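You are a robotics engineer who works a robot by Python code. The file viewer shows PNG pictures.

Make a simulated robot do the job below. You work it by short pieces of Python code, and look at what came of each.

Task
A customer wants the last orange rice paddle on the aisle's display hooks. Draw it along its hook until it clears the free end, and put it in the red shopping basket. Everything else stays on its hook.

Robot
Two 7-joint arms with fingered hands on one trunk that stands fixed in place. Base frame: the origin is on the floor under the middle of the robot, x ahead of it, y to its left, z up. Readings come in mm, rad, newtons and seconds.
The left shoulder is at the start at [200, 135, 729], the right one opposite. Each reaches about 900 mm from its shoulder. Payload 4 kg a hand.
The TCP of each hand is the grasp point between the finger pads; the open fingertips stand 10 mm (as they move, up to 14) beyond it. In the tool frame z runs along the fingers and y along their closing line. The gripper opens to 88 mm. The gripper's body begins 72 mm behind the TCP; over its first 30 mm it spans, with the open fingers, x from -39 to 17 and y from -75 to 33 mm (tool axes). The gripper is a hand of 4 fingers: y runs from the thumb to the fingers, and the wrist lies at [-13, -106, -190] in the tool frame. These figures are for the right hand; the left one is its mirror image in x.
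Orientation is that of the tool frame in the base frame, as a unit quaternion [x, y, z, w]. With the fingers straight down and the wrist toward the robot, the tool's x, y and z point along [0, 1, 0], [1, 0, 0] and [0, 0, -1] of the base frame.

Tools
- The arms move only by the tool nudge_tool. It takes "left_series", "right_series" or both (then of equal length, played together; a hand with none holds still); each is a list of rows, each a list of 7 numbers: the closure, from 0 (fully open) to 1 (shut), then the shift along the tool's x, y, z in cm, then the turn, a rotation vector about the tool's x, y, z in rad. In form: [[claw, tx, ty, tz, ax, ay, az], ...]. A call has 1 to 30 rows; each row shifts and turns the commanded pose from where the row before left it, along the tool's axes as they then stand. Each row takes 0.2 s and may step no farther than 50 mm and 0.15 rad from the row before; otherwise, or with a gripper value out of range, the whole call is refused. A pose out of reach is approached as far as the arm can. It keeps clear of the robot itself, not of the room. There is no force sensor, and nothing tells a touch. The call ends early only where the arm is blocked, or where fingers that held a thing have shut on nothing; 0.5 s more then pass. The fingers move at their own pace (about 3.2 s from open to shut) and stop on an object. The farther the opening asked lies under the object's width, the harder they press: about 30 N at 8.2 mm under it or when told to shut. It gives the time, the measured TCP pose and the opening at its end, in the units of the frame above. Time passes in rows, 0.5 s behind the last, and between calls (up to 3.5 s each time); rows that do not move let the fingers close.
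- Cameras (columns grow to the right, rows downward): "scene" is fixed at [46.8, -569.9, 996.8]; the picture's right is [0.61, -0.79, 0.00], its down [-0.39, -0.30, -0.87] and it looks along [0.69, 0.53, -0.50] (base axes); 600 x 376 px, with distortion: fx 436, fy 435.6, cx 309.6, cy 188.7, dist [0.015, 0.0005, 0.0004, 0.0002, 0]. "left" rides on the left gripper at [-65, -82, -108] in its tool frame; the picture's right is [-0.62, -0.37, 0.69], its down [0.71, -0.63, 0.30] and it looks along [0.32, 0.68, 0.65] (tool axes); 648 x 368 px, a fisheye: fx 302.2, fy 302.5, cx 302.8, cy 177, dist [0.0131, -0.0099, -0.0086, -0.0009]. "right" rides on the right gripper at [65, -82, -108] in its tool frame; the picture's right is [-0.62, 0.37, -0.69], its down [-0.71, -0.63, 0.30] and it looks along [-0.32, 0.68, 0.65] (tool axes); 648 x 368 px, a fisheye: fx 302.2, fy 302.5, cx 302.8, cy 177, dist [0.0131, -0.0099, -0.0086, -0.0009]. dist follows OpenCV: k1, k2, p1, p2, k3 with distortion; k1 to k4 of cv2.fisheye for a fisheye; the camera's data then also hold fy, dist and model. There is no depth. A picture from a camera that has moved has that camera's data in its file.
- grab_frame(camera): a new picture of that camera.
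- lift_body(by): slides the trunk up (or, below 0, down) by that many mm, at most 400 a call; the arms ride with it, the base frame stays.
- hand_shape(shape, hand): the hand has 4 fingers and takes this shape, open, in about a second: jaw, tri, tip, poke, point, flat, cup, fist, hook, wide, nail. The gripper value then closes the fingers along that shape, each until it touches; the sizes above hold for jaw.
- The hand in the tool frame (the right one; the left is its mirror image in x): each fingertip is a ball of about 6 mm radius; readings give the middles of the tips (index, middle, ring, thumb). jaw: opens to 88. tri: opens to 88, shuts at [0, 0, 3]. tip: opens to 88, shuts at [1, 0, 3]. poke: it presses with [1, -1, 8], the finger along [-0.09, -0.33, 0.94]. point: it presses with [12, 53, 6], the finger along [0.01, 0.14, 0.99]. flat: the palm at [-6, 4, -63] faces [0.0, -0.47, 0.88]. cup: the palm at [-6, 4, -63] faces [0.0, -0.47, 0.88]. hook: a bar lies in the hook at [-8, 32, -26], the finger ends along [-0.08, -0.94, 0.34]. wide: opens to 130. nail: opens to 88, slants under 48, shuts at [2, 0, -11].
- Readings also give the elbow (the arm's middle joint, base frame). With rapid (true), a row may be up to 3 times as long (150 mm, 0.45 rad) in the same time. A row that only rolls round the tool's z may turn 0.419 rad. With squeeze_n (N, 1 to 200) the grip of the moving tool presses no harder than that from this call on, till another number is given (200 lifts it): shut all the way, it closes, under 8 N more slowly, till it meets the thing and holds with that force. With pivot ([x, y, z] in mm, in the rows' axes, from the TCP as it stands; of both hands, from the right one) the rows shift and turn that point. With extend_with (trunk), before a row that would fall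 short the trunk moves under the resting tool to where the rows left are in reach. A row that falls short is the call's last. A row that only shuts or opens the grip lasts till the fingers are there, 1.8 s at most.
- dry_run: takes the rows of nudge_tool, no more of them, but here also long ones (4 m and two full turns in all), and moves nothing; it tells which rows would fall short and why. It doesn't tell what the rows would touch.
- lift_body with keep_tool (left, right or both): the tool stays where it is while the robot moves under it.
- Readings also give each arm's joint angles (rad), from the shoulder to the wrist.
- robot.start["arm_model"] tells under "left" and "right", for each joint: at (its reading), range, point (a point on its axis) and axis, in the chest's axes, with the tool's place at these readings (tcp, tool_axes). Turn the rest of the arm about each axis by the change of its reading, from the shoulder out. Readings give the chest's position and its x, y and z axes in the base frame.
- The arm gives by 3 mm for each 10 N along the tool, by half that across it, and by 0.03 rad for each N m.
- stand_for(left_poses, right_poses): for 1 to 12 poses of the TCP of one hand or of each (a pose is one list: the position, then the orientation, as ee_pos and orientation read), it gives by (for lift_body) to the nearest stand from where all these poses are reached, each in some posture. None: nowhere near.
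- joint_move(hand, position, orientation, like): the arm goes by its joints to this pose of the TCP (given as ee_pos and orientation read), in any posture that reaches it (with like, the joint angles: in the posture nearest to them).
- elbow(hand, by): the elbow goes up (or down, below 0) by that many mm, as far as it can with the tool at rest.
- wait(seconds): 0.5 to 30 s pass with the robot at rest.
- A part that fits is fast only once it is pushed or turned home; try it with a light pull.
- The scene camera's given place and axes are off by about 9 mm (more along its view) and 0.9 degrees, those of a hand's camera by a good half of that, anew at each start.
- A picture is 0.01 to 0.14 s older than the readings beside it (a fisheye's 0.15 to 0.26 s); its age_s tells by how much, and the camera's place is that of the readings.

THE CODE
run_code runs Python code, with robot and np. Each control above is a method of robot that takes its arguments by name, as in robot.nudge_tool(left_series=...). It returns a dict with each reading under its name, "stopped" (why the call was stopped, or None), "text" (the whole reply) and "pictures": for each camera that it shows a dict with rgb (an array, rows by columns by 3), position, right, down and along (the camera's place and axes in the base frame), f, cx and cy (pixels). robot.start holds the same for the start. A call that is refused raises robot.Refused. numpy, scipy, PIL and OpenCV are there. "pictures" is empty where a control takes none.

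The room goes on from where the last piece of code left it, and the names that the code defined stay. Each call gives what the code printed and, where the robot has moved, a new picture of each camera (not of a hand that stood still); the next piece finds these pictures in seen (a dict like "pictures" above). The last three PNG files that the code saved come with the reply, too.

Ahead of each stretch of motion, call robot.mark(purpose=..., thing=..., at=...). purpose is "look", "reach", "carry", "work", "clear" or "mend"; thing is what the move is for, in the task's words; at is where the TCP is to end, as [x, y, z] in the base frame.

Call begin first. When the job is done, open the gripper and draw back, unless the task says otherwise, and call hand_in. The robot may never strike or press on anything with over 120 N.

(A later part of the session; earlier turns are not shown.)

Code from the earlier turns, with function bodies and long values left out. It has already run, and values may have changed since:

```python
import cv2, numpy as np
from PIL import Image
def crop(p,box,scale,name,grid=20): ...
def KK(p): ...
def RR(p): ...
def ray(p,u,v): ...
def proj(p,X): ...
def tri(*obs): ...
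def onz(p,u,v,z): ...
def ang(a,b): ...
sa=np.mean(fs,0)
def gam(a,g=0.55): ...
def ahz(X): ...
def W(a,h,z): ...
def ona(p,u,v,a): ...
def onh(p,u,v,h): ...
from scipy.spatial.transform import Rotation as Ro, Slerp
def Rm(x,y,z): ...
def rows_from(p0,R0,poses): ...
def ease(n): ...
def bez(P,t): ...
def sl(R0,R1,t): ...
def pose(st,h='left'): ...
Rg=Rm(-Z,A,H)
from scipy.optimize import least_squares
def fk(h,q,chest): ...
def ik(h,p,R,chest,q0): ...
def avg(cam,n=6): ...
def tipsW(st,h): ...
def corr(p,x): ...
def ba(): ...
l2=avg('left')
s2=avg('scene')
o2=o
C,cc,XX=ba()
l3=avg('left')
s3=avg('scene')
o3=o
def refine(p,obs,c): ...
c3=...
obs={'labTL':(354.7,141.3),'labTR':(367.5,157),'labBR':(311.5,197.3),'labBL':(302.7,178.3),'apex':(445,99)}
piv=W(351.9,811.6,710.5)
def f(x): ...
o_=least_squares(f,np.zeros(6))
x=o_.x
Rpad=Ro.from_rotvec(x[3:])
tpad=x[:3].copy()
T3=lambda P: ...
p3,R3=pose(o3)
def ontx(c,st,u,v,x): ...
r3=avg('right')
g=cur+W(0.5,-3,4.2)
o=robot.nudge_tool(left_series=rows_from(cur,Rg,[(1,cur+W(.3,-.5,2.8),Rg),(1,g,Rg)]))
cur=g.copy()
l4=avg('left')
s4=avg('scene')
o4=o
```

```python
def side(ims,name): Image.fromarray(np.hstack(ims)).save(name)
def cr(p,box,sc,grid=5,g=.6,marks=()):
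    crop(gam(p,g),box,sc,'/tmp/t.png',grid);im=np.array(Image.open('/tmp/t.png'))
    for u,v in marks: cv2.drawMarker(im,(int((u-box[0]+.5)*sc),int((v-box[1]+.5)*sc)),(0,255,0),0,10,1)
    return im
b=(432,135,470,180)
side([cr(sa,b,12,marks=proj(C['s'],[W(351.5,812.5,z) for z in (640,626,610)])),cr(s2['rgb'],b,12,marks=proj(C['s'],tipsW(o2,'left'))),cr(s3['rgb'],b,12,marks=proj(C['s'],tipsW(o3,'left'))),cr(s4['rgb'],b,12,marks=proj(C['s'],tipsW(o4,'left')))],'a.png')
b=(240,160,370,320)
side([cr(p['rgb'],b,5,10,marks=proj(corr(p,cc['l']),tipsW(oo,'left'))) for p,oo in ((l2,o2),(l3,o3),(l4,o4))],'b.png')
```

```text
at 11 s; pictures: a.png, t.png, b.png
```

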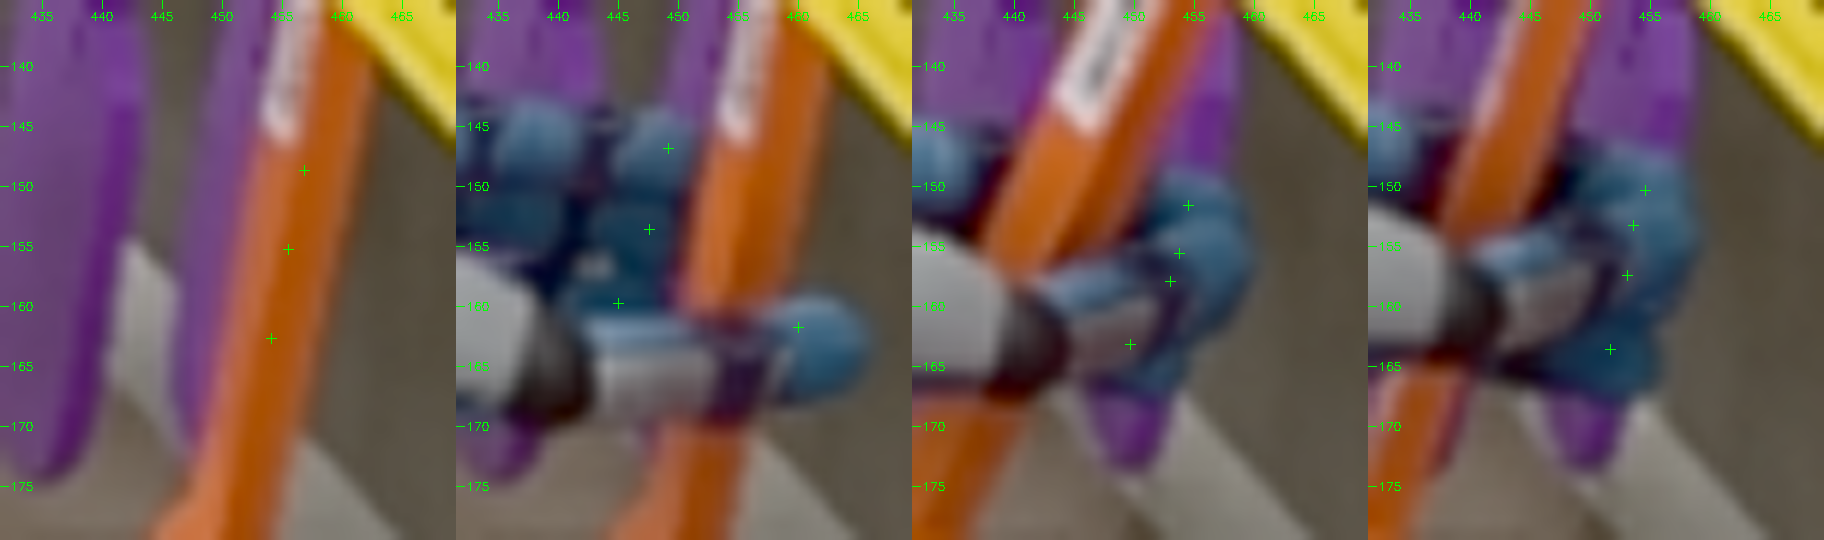

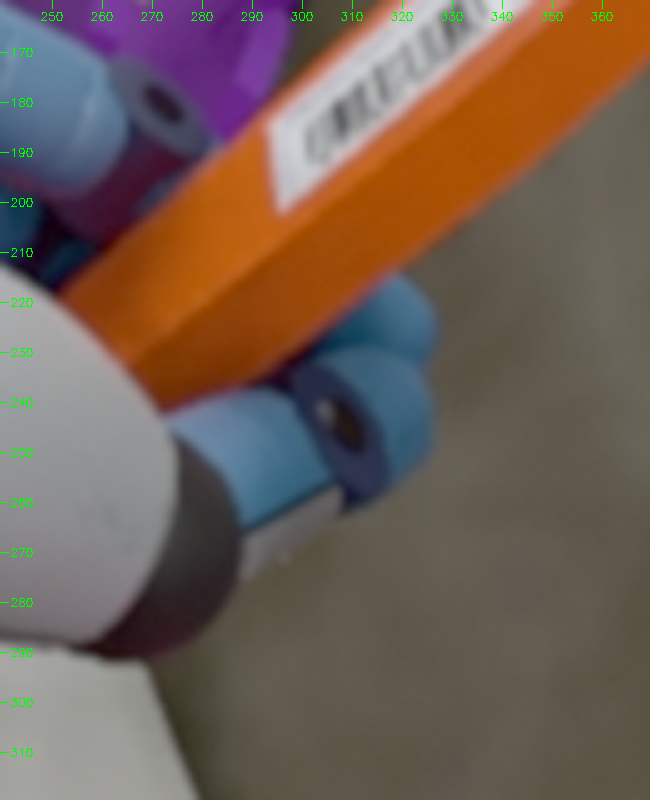

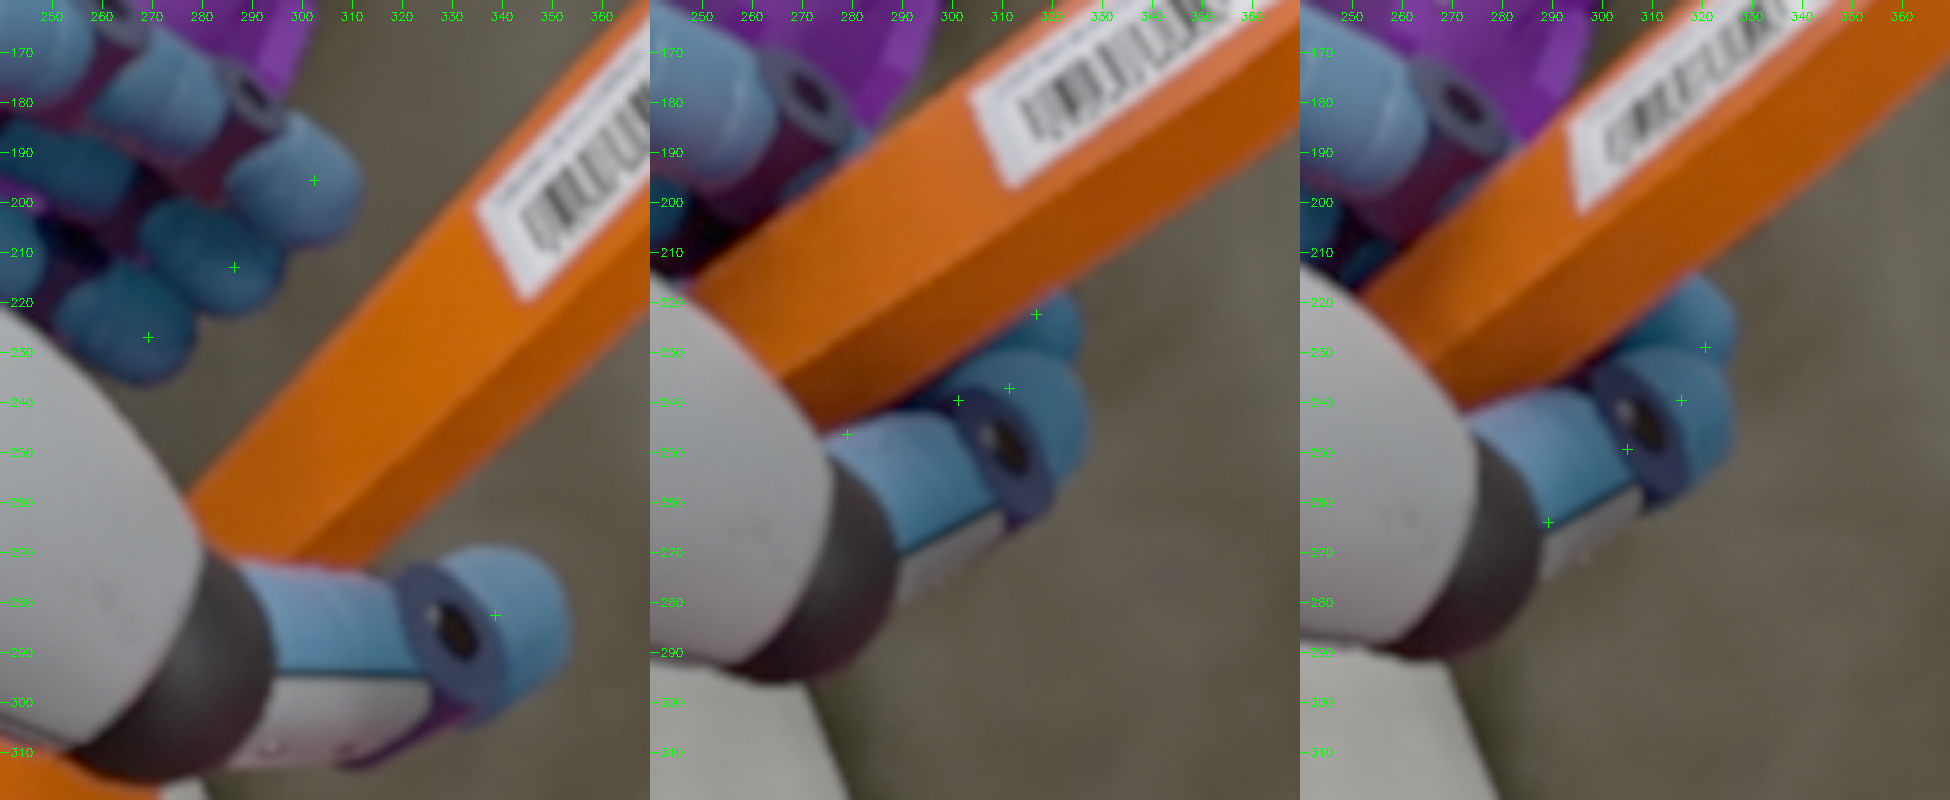

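```python
g=W(351.7,792,612)
robot.mark(purpose="mend",thing="orange rice paddle",at=[float(x) for x in g])
path=[(0.12,cur,Rg),(0.18,cur,Rg),(0.24,cur,Rg),(0.30,cur,Rg),(0.36,cur,Rg)]+[(min(0.45,0.42+0.03*i),cur+(g-cur)*t,Rg) for i,t in enumerate(ease(5))]
o=robot.nudge_tool(left_series=rows_from(cur,Rg,path));cur=g.copy()
print(o['stopped'],ahz(o['left_ee_pos']),o['left_orientation'],o['left_grip_width'],o['left_fingertips'])
l5=avg('left',3);s5=avg('scene',3);o5=o
crop(gam(l5['rgb'],.7),(190,0,510,368),3,'a.png',10)
crop(gam(s5['rgb'],.7),(400,100,500,230),8,'b.png',5)
```

```text
None [351.22  793.445 614.6  ] [0.272, 0.654, -0.272, 0.652] 48.5 [[-4.8, 29.7, 3.4], [8.9, 29.7, 2.5], [23.7, 31.1, -0.1], [-0.1, -31.4, 3.6]]
at 15 s; pictures: scene, left, a.png, b.png
```

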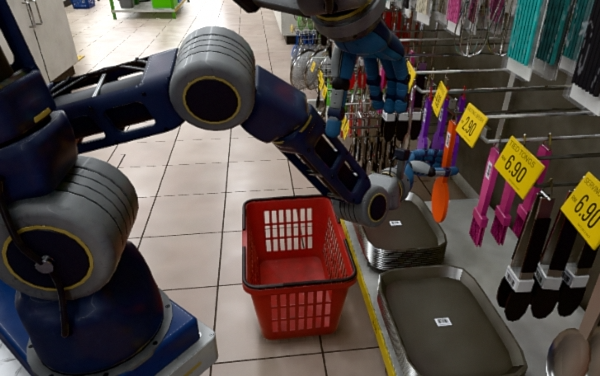

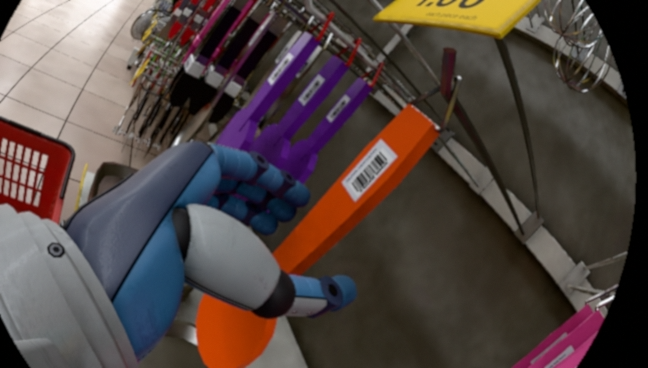

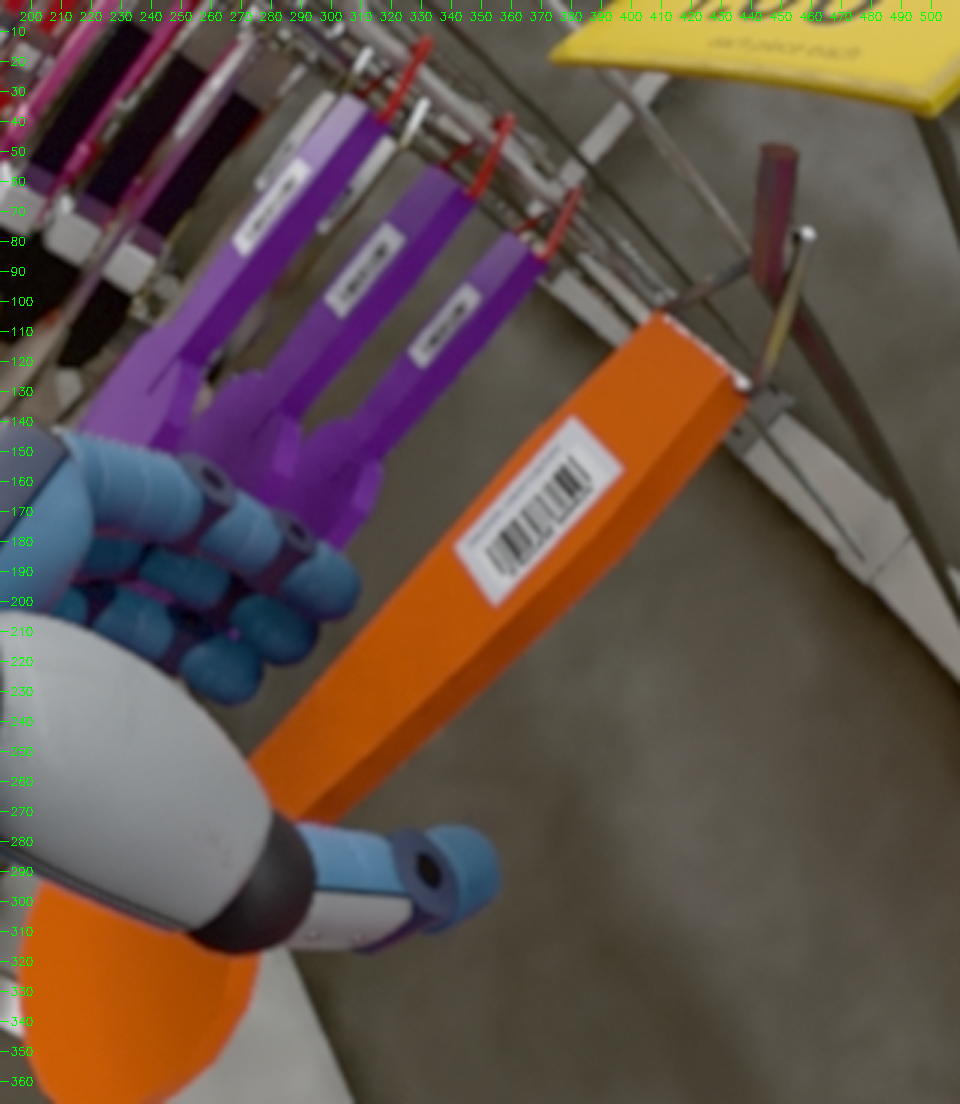

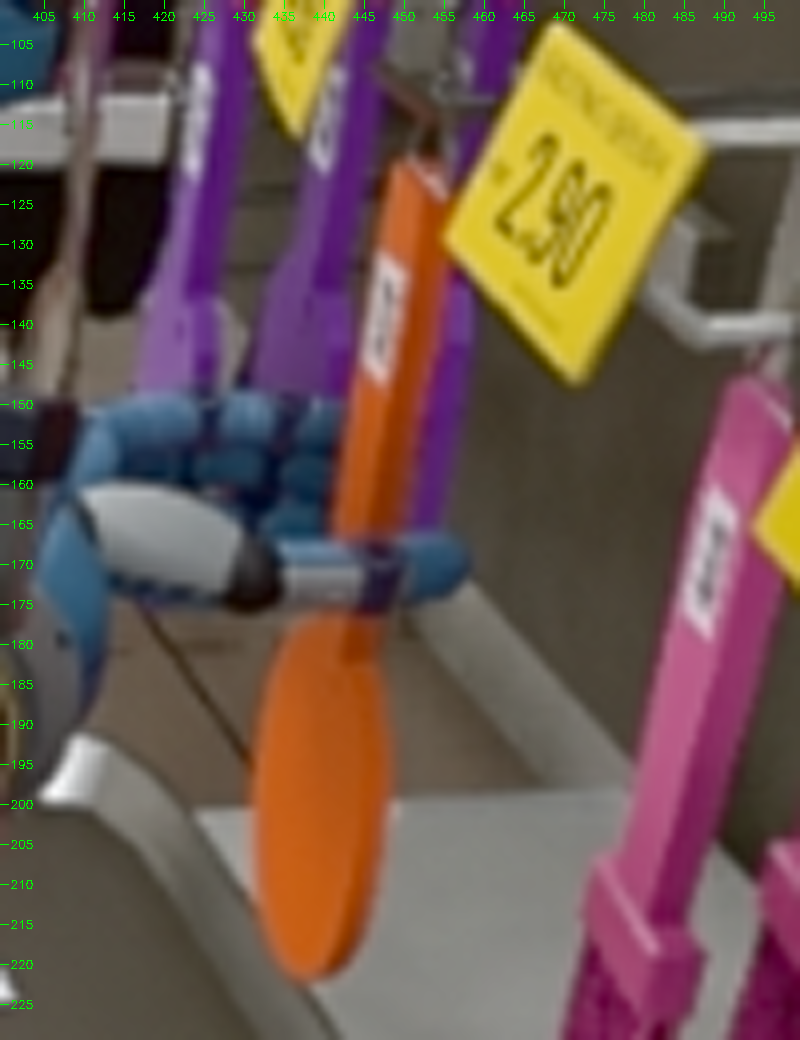

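```python
c5=refine(l5,{'tagBL':(372.5,19),'tagBR':(500,35),'tip':(449.5,49.3),'papex1':(331.3,14.3),'papex2':(358.5,39.5),'papex3':(382,63.3),'plab2':(311,89.7),'plab3':(337.7,108)},cc['l'])
def fitpad(c,obs,sobs,st):
    def f(x):
        T=lambda P:Ro.from_rotvec(x[3:]).apply(P-piv)+piv+x[:3]
        return np.r_[np.concatenate([proj(c,T(XX[k]))[0]-uv for k,uv in obs.items()]),np.concatenate([w*(proj(C['s'],T(XX[k]))[0]-uv) for k,(uv,w) in sobs.items()])]
    o_=least_squares(f,np.zeros(6));x=o_.x;print(o_.fun,'\nshift',ahz(x[:3]),'rot',np.degrees(ahz(x[3:])))
    T=lambda P:Ro.from_rotvec(x[3:]).apply(P-piv)+piv+x[:3]
    p,R=pose(st)
    for z in (721,697,625,612,590,570,478): print(z,ahz(T(W(351.5,812.5,z))),R.inv().apply(T(W(351.5,812.5,z))-p))
    return T
T5=fitpad(c5,{'labTL':(380.7,138),'labTR':(397.7,155.7),'labBR':(355,201.7),'labBL':(341,182),'apex':(458.5,77.3)},{'label':((447.3,139.3),2),'neck':((443.5,181.5),.7),'bot':((438,221),.5)},o5)
print(ahz(XX['labTL']-XX['labTR']))
# blade silhouette -> yaw
def orange(im):
    im=im.astype(float);return (im[...,0]>90)&(im[...,0]>1.9*im[...,1])&(im[...,1]>1.3*im[...,2]+8)
for nm,im in (('s0',sa),('s5',s5['rgb']),('s4',s4['rgb'])):
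    m=orange(im);print(nm,[(v,int(m[v,405:465].sum()),round(405+np.nonzero(m[v,405:465])[0].mean(),1)) for v in (150,195,200,205,210)])
side([cr(l2['rgb'],(310,110,440,250),6,10,.8),cr(l5['rgb'],(320,90,450,230),6,10,.8)],'a.png')
```

```text
refine [1.55  2.072 0.974 2.236 2.521 4.749] 13.38461049433322
[ 0.363  0.012  0.129  0.147 -0.231  0.138  0.306 -0.019 -0.468 -0.268  0.087  0.313 -0.293 -0.001 -0.641 -0.979] 
shift [ -1.493 -18.083  -0.964] rot [-1.225  0.803  5.089]
721 [349.931 794.232 720.047] [-105.447   -1.4      0.517]
697 [350.29  794.729 696.055] [-81.457  -1.014   1.076]
625 [351.365 796.221 624.078] [-9.486  0.146  2.751]
612 [351.559 796.491 611.083] [3.509 0.355 3.054]
590 [351.888 796.946 589.09 ] [25.5    0.71   3.566]
570 [352.187 797.361 569.096] [45.492  1.032  4.031]
478 [353.561 799.267 477.126] [137.455   2.513   6.172]
[14.291  2.092 -0.068]
s0 [(150, 7, np.float64(457.0)), (195, 15, np.float64(447.0)), (200, 13, np.float64(447.0)), (205, 12, np.float64(446.5)), (210, 11, np.float64(446.0))]
s5 [(150, 7, np.float64(448.0)), (195, 17, np.float64(440.0)), (200, 17, np.float64(439.0)), (205, 16, np.float64(439.5)), (210, 15, np.float64(439.0))]
s4 [(150, 5, np.float64(442.0)), (195, 9, np.float64(426.0)), (200, 8, np.float64(425.5)), (205, 6, np.float64(423.5)), (210, 8, np.float64(421.5))]
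at 15 s; pictures: t.png, a.png
```

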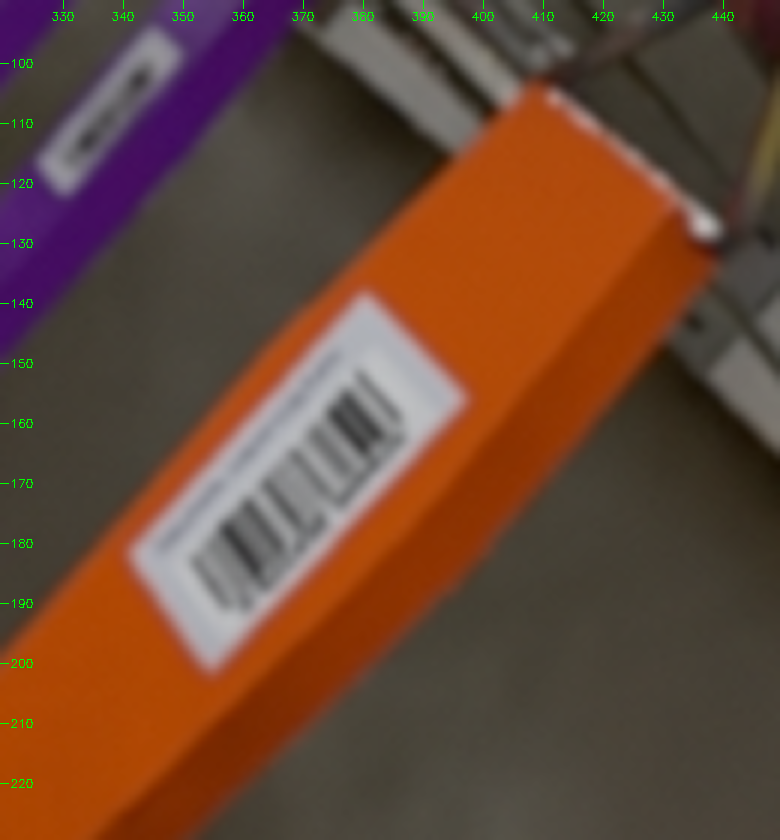

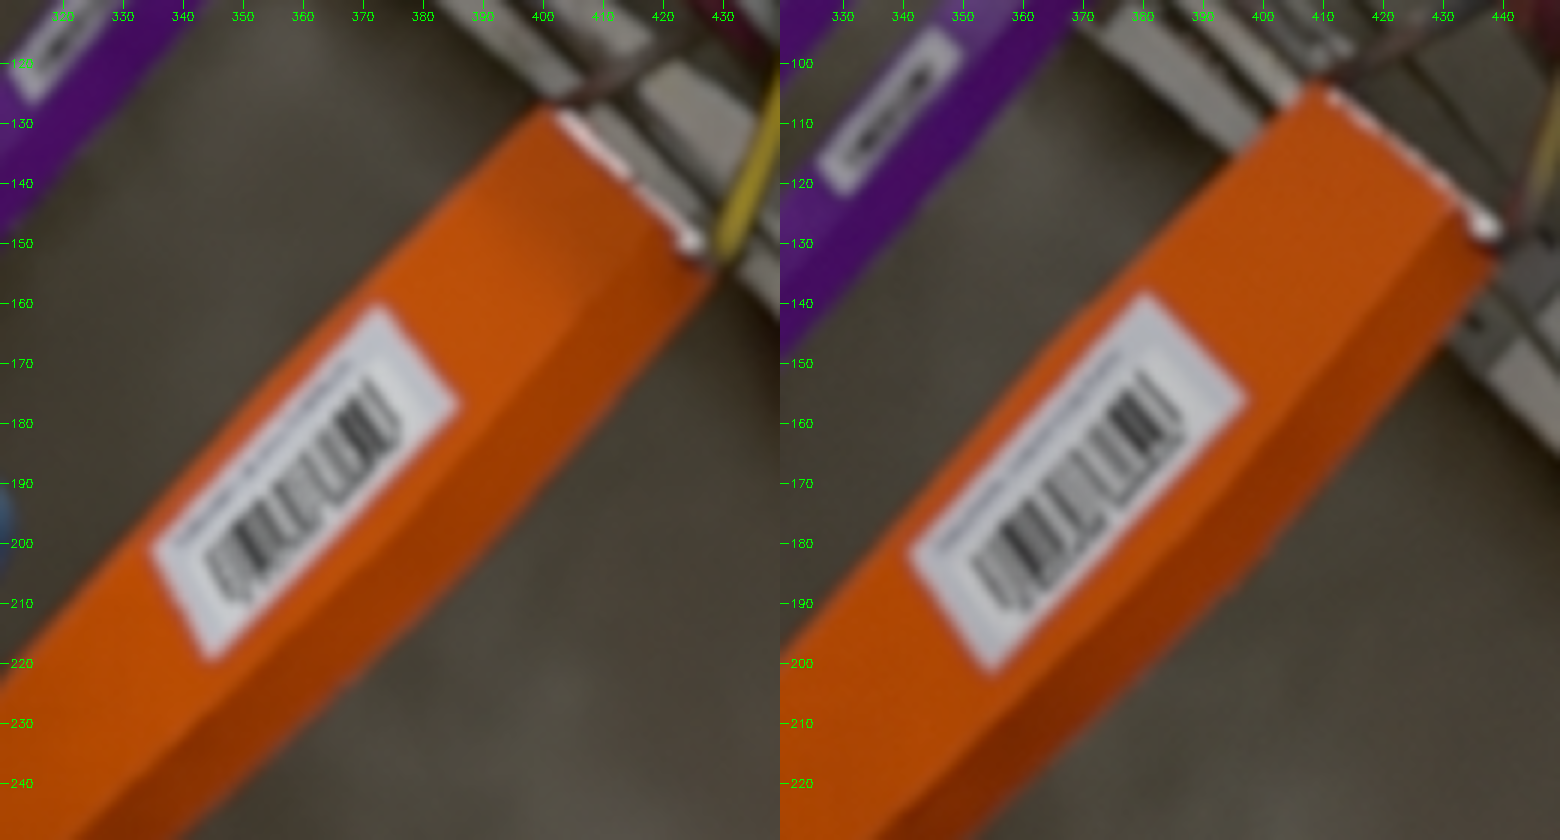

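```python
g=np.array(o['left_ee_pos'])+W(0,-3.5,-3)
robot.mark(purpose="mend",thing="orange rice paddle",at=[float(x) for x in g])
o=robot.nudge_tool(left_series=[[0.52,0.15,0,-0.18,0,0,0],[0.58,0.15,0,-0.17,0,0,0],[0.755,0,0,0,0,0,0]],squeeze_n=6)
print(o['stopped'],ahz(o['left_ee_pos']),o['left_orientation'],o['left_grip_width'],o['left_fingertips'])
l6=avg('left',4);s6=avg('scene',4);r6=avg('right',4);o6=o
crop(gam(l6['rgb'],.7),(230,140,400,320),6,'a.png',10)
crop(gam(s6['rgb'],.7),(415,135,470,190),16,'b.png',5)
crop(gam(r6['rgb'],.7),(255,50,335,120),12,'c.png',5)
```

```text
None [352.351 788.919 611.4  ] [0.272, 0.654, -0.272, 0.652] 21.9 [[-4.9, 15.3, 3.2], [9.2, 17.6, 3.5], [22.9, 17.0, 0.6], [-0.2, -18.1, 2.3]]
at 17 s; pictures: scene, left, a.png, b.png, c.png
```

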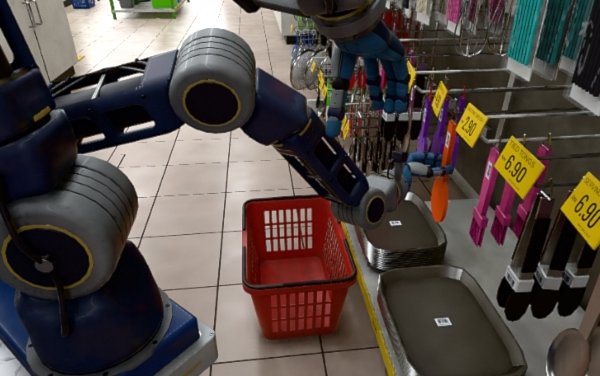

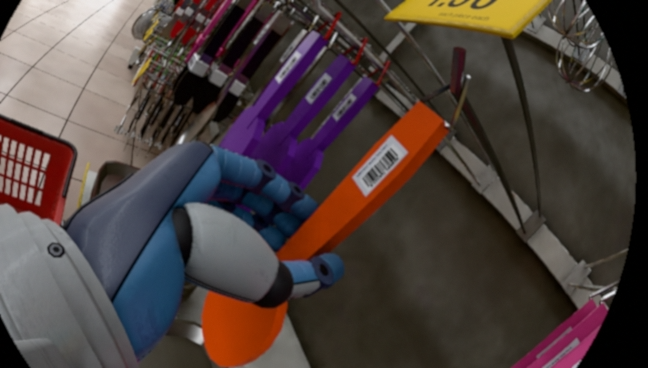

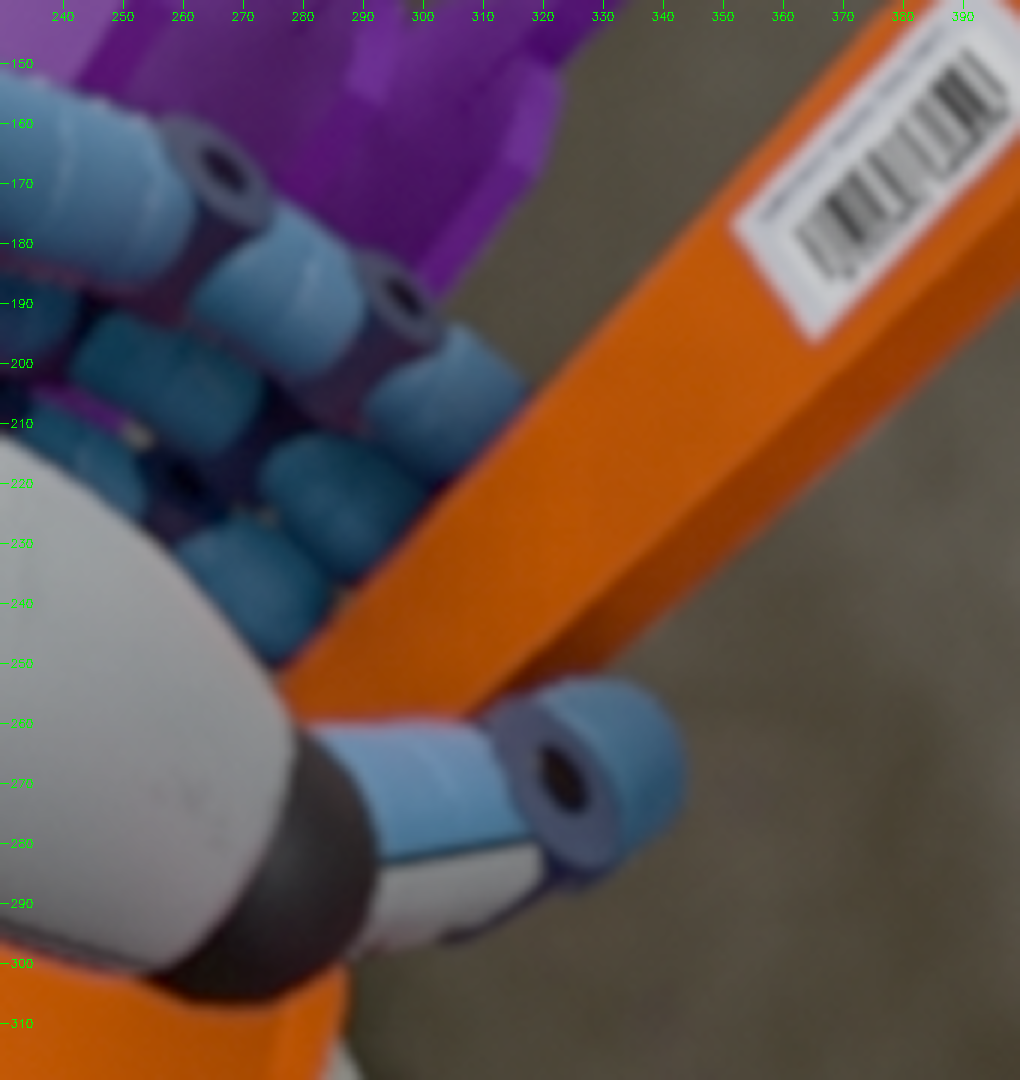

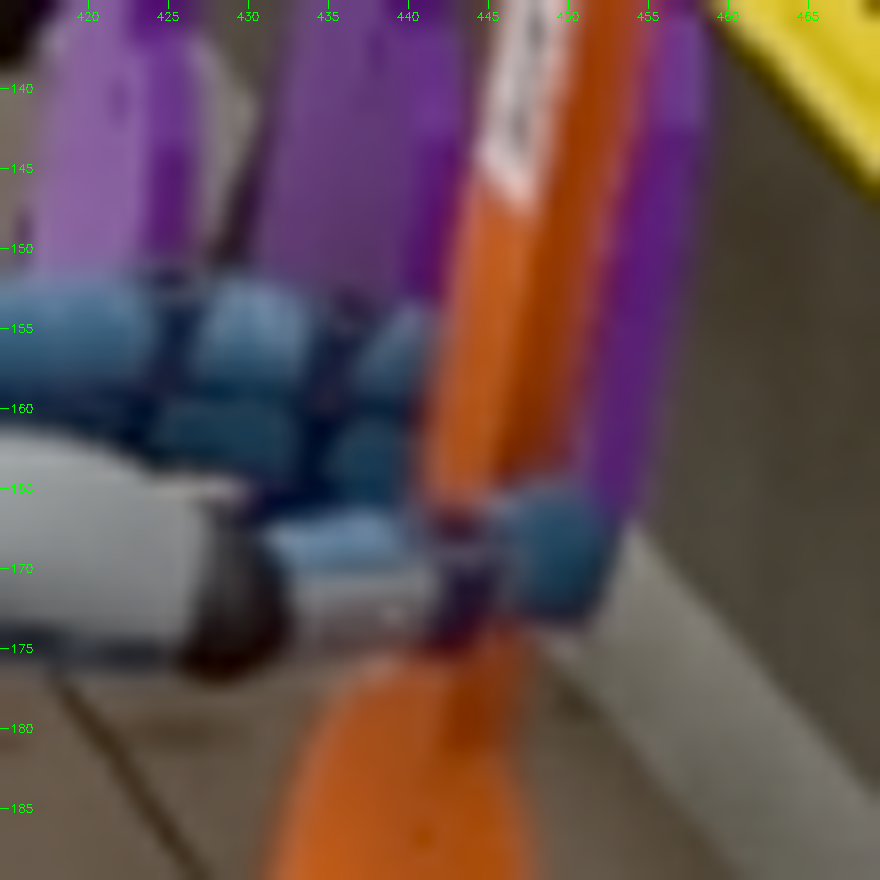

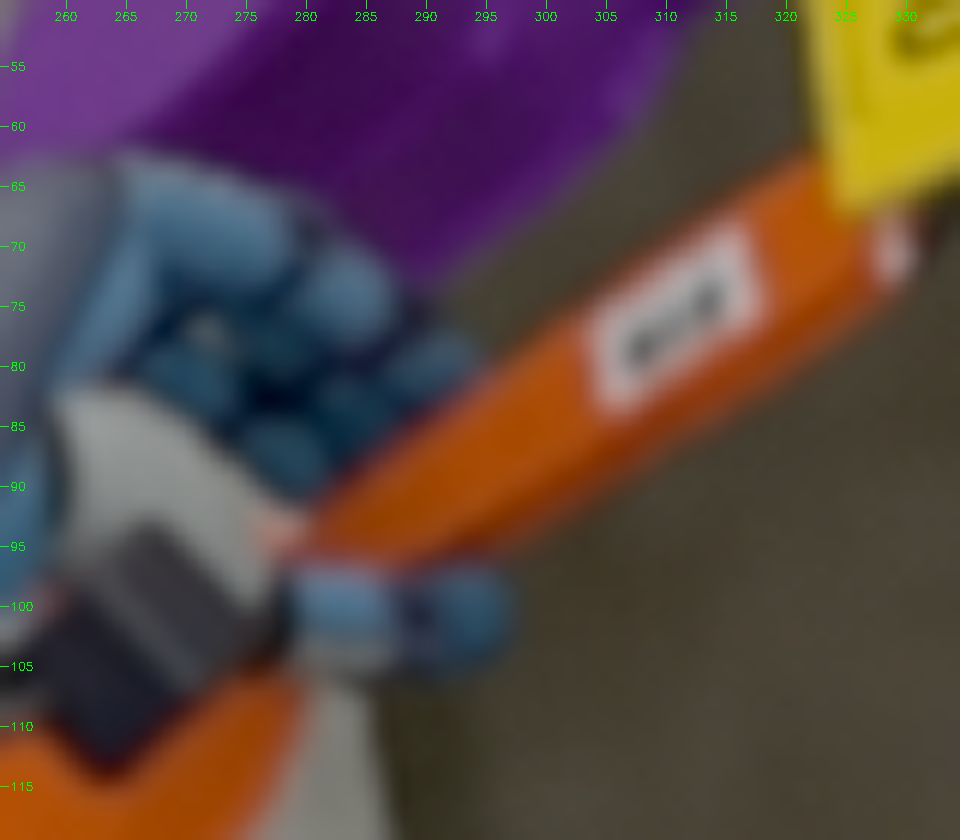

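```python
robot.mark(purpose="mend",thing="orange rice paddle",at=[float(x) for x in o['left_ee_pos']])
o=robot.nudge_tool(left_series=[[0.86,0,0,0,0,0,0]],squeeze_n=7)
print(o['stopped'],ahz(o['left_ee_pos']),o['left_orientation'],o['left_grip_width'],o['left_fingertips'])
l7=avg('left',4);s7=avg('scene',4);o7=o
side([cr(l6['rgb'],(240,140,400,320),5,10,.7),cr(l7['rgb'],(240,140,400,320),5,10,.7)],'a.png')
crop(gam(s7['rgb'],.7),(400,100,500,230),8,'b.png',5)
crop(gam(l7['rgb'],.7),(290,0,540,220),5,'c.png',10)
```

```text
None [352.139 788.99  611.4  ] [0.273, 0.654, -0.271, 0.652] 16.5 [[-5.1, 12.5, 2.6], [8.5, 12.8, 2.8], [24.6, 12.0, 1.0], [-0.2, -14.5, 2.1]]
at 18 s; pictures: scene, left, a.png, b.png, c.png
```

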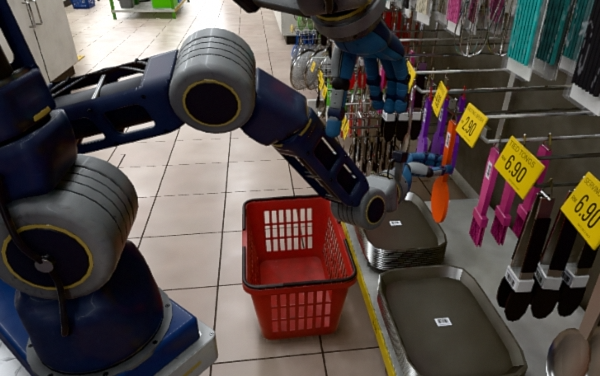

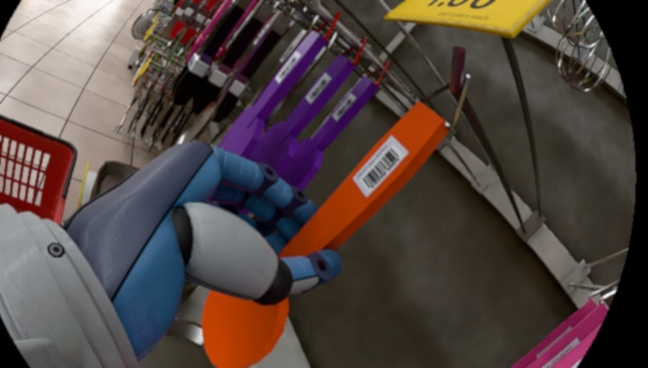

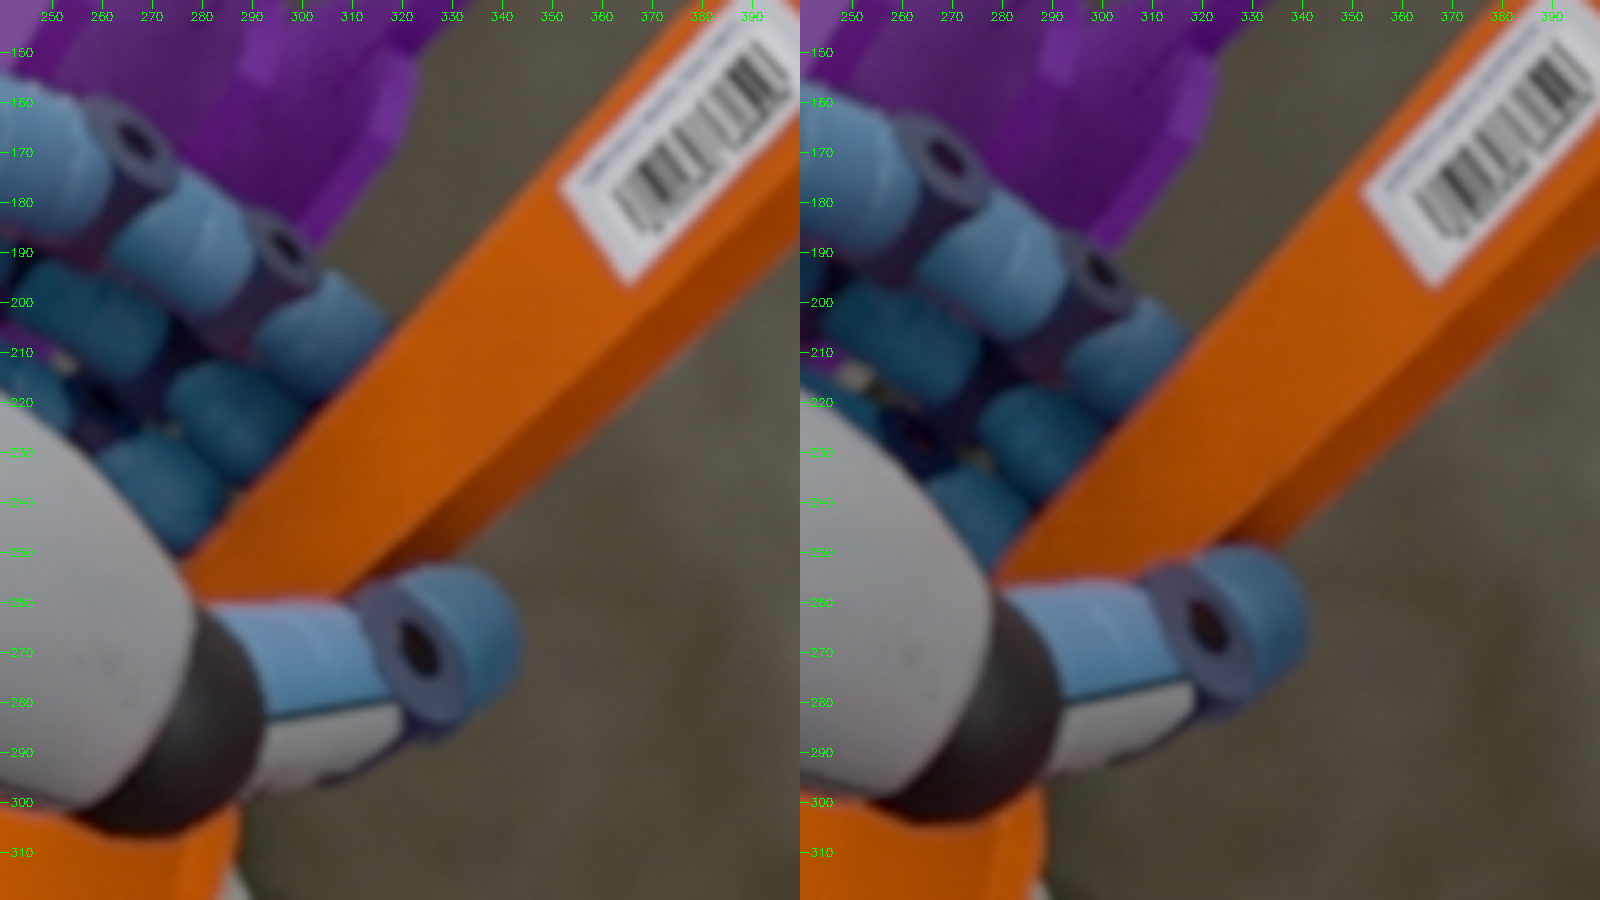

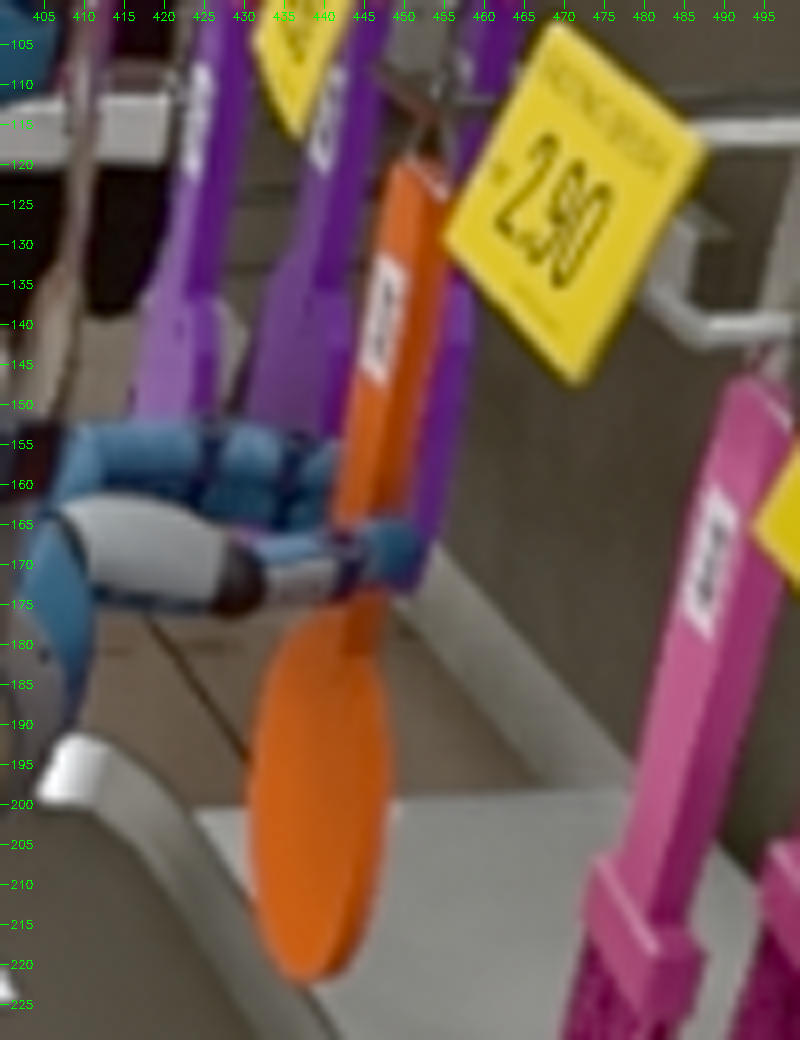

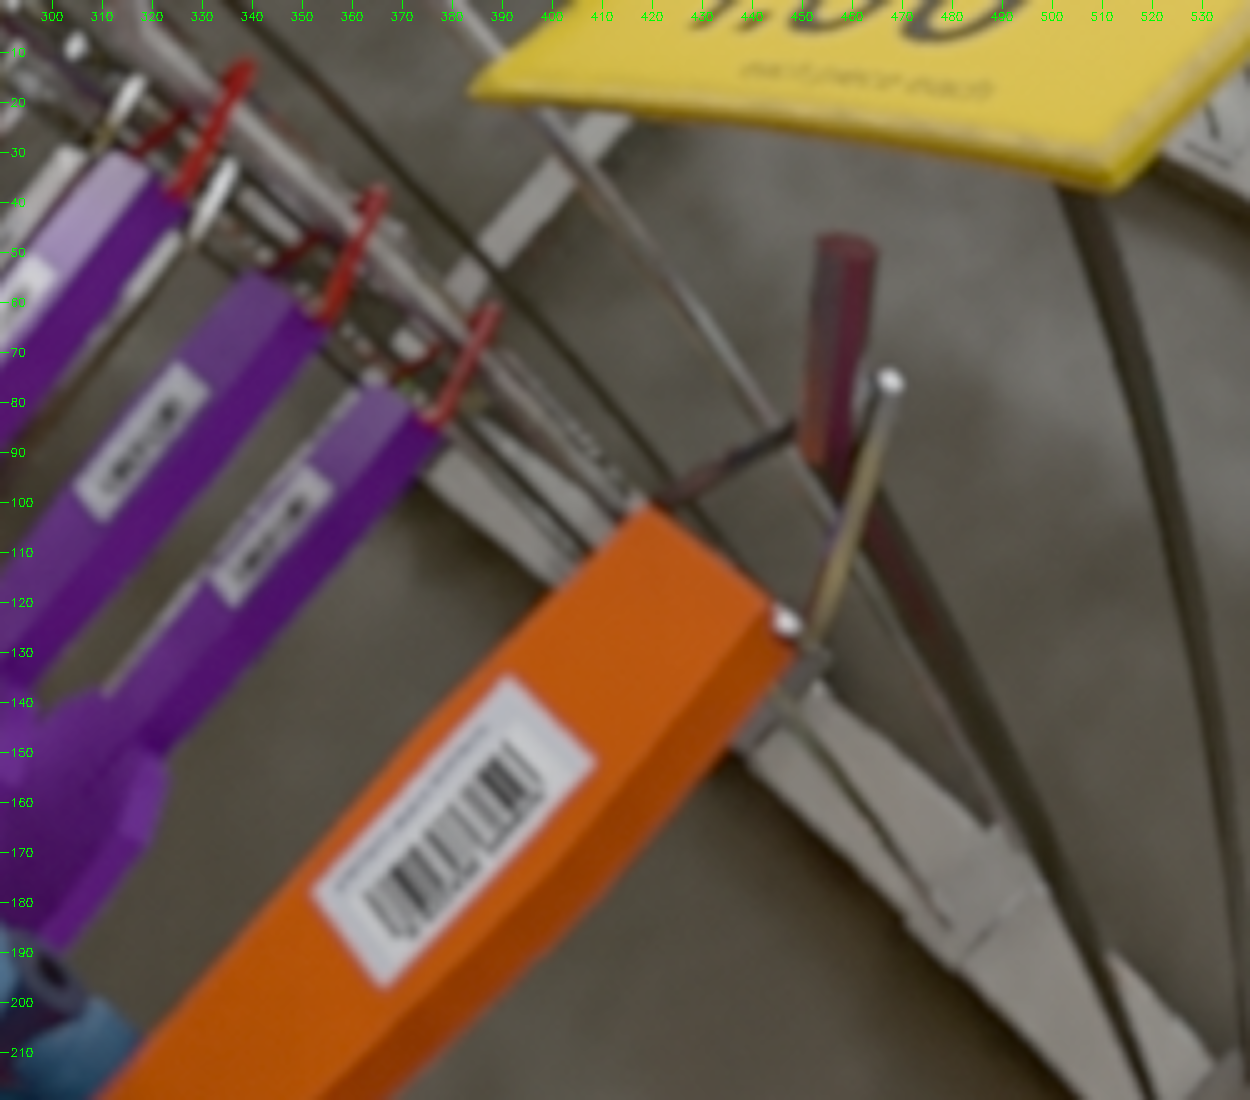

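```python
def rel(pts,c=0.86):
    pts=[np.zeros(3)]+[np.array(p,float) for p in pts]
    return [[c,*map(float,Rg.inv().apply(W(*(b-a)))/10),0,0,0] for a,b in zip(pts,pts[1:])]
g=np.array(o['left_ee_pos'])+W(0,-11,10.8)
robot.mark(purpose="work",thing="orange rice paddle",at=[float(x) for x in g])
o=robot.nudge_tool(left_series=rel([(0,-0.3,2.8),(0,-3,5.3),(0,-7,8),(0,-11,10.8)]))
print(o['stopped'],ahz(o['left_ee_pos']),o['left_orientation'],o['left_grip_width'],o['left_fingertips'])
l8=avg('left',4);s8=avg('scene',4);o8=o
crop(gam(s8['rgb'],.6),(420,75,480,150),13,'b.png',5)
crop(gam(l8['rgb'],.7),(290,0,540,220),5,'c.png',10)
```

```text
None [351.149 778.383 621.5  ] [0.273, 0.654, -0.271, 0.652] 16.6 [[-5.1, 12.5, 2.6], [8.5, 12.8, 2.8], [24.1, 11.9, -0.8], [0.0, -14.4, 2.6]]
at 19 s; pictures: scene, left, b.png, c.png
```

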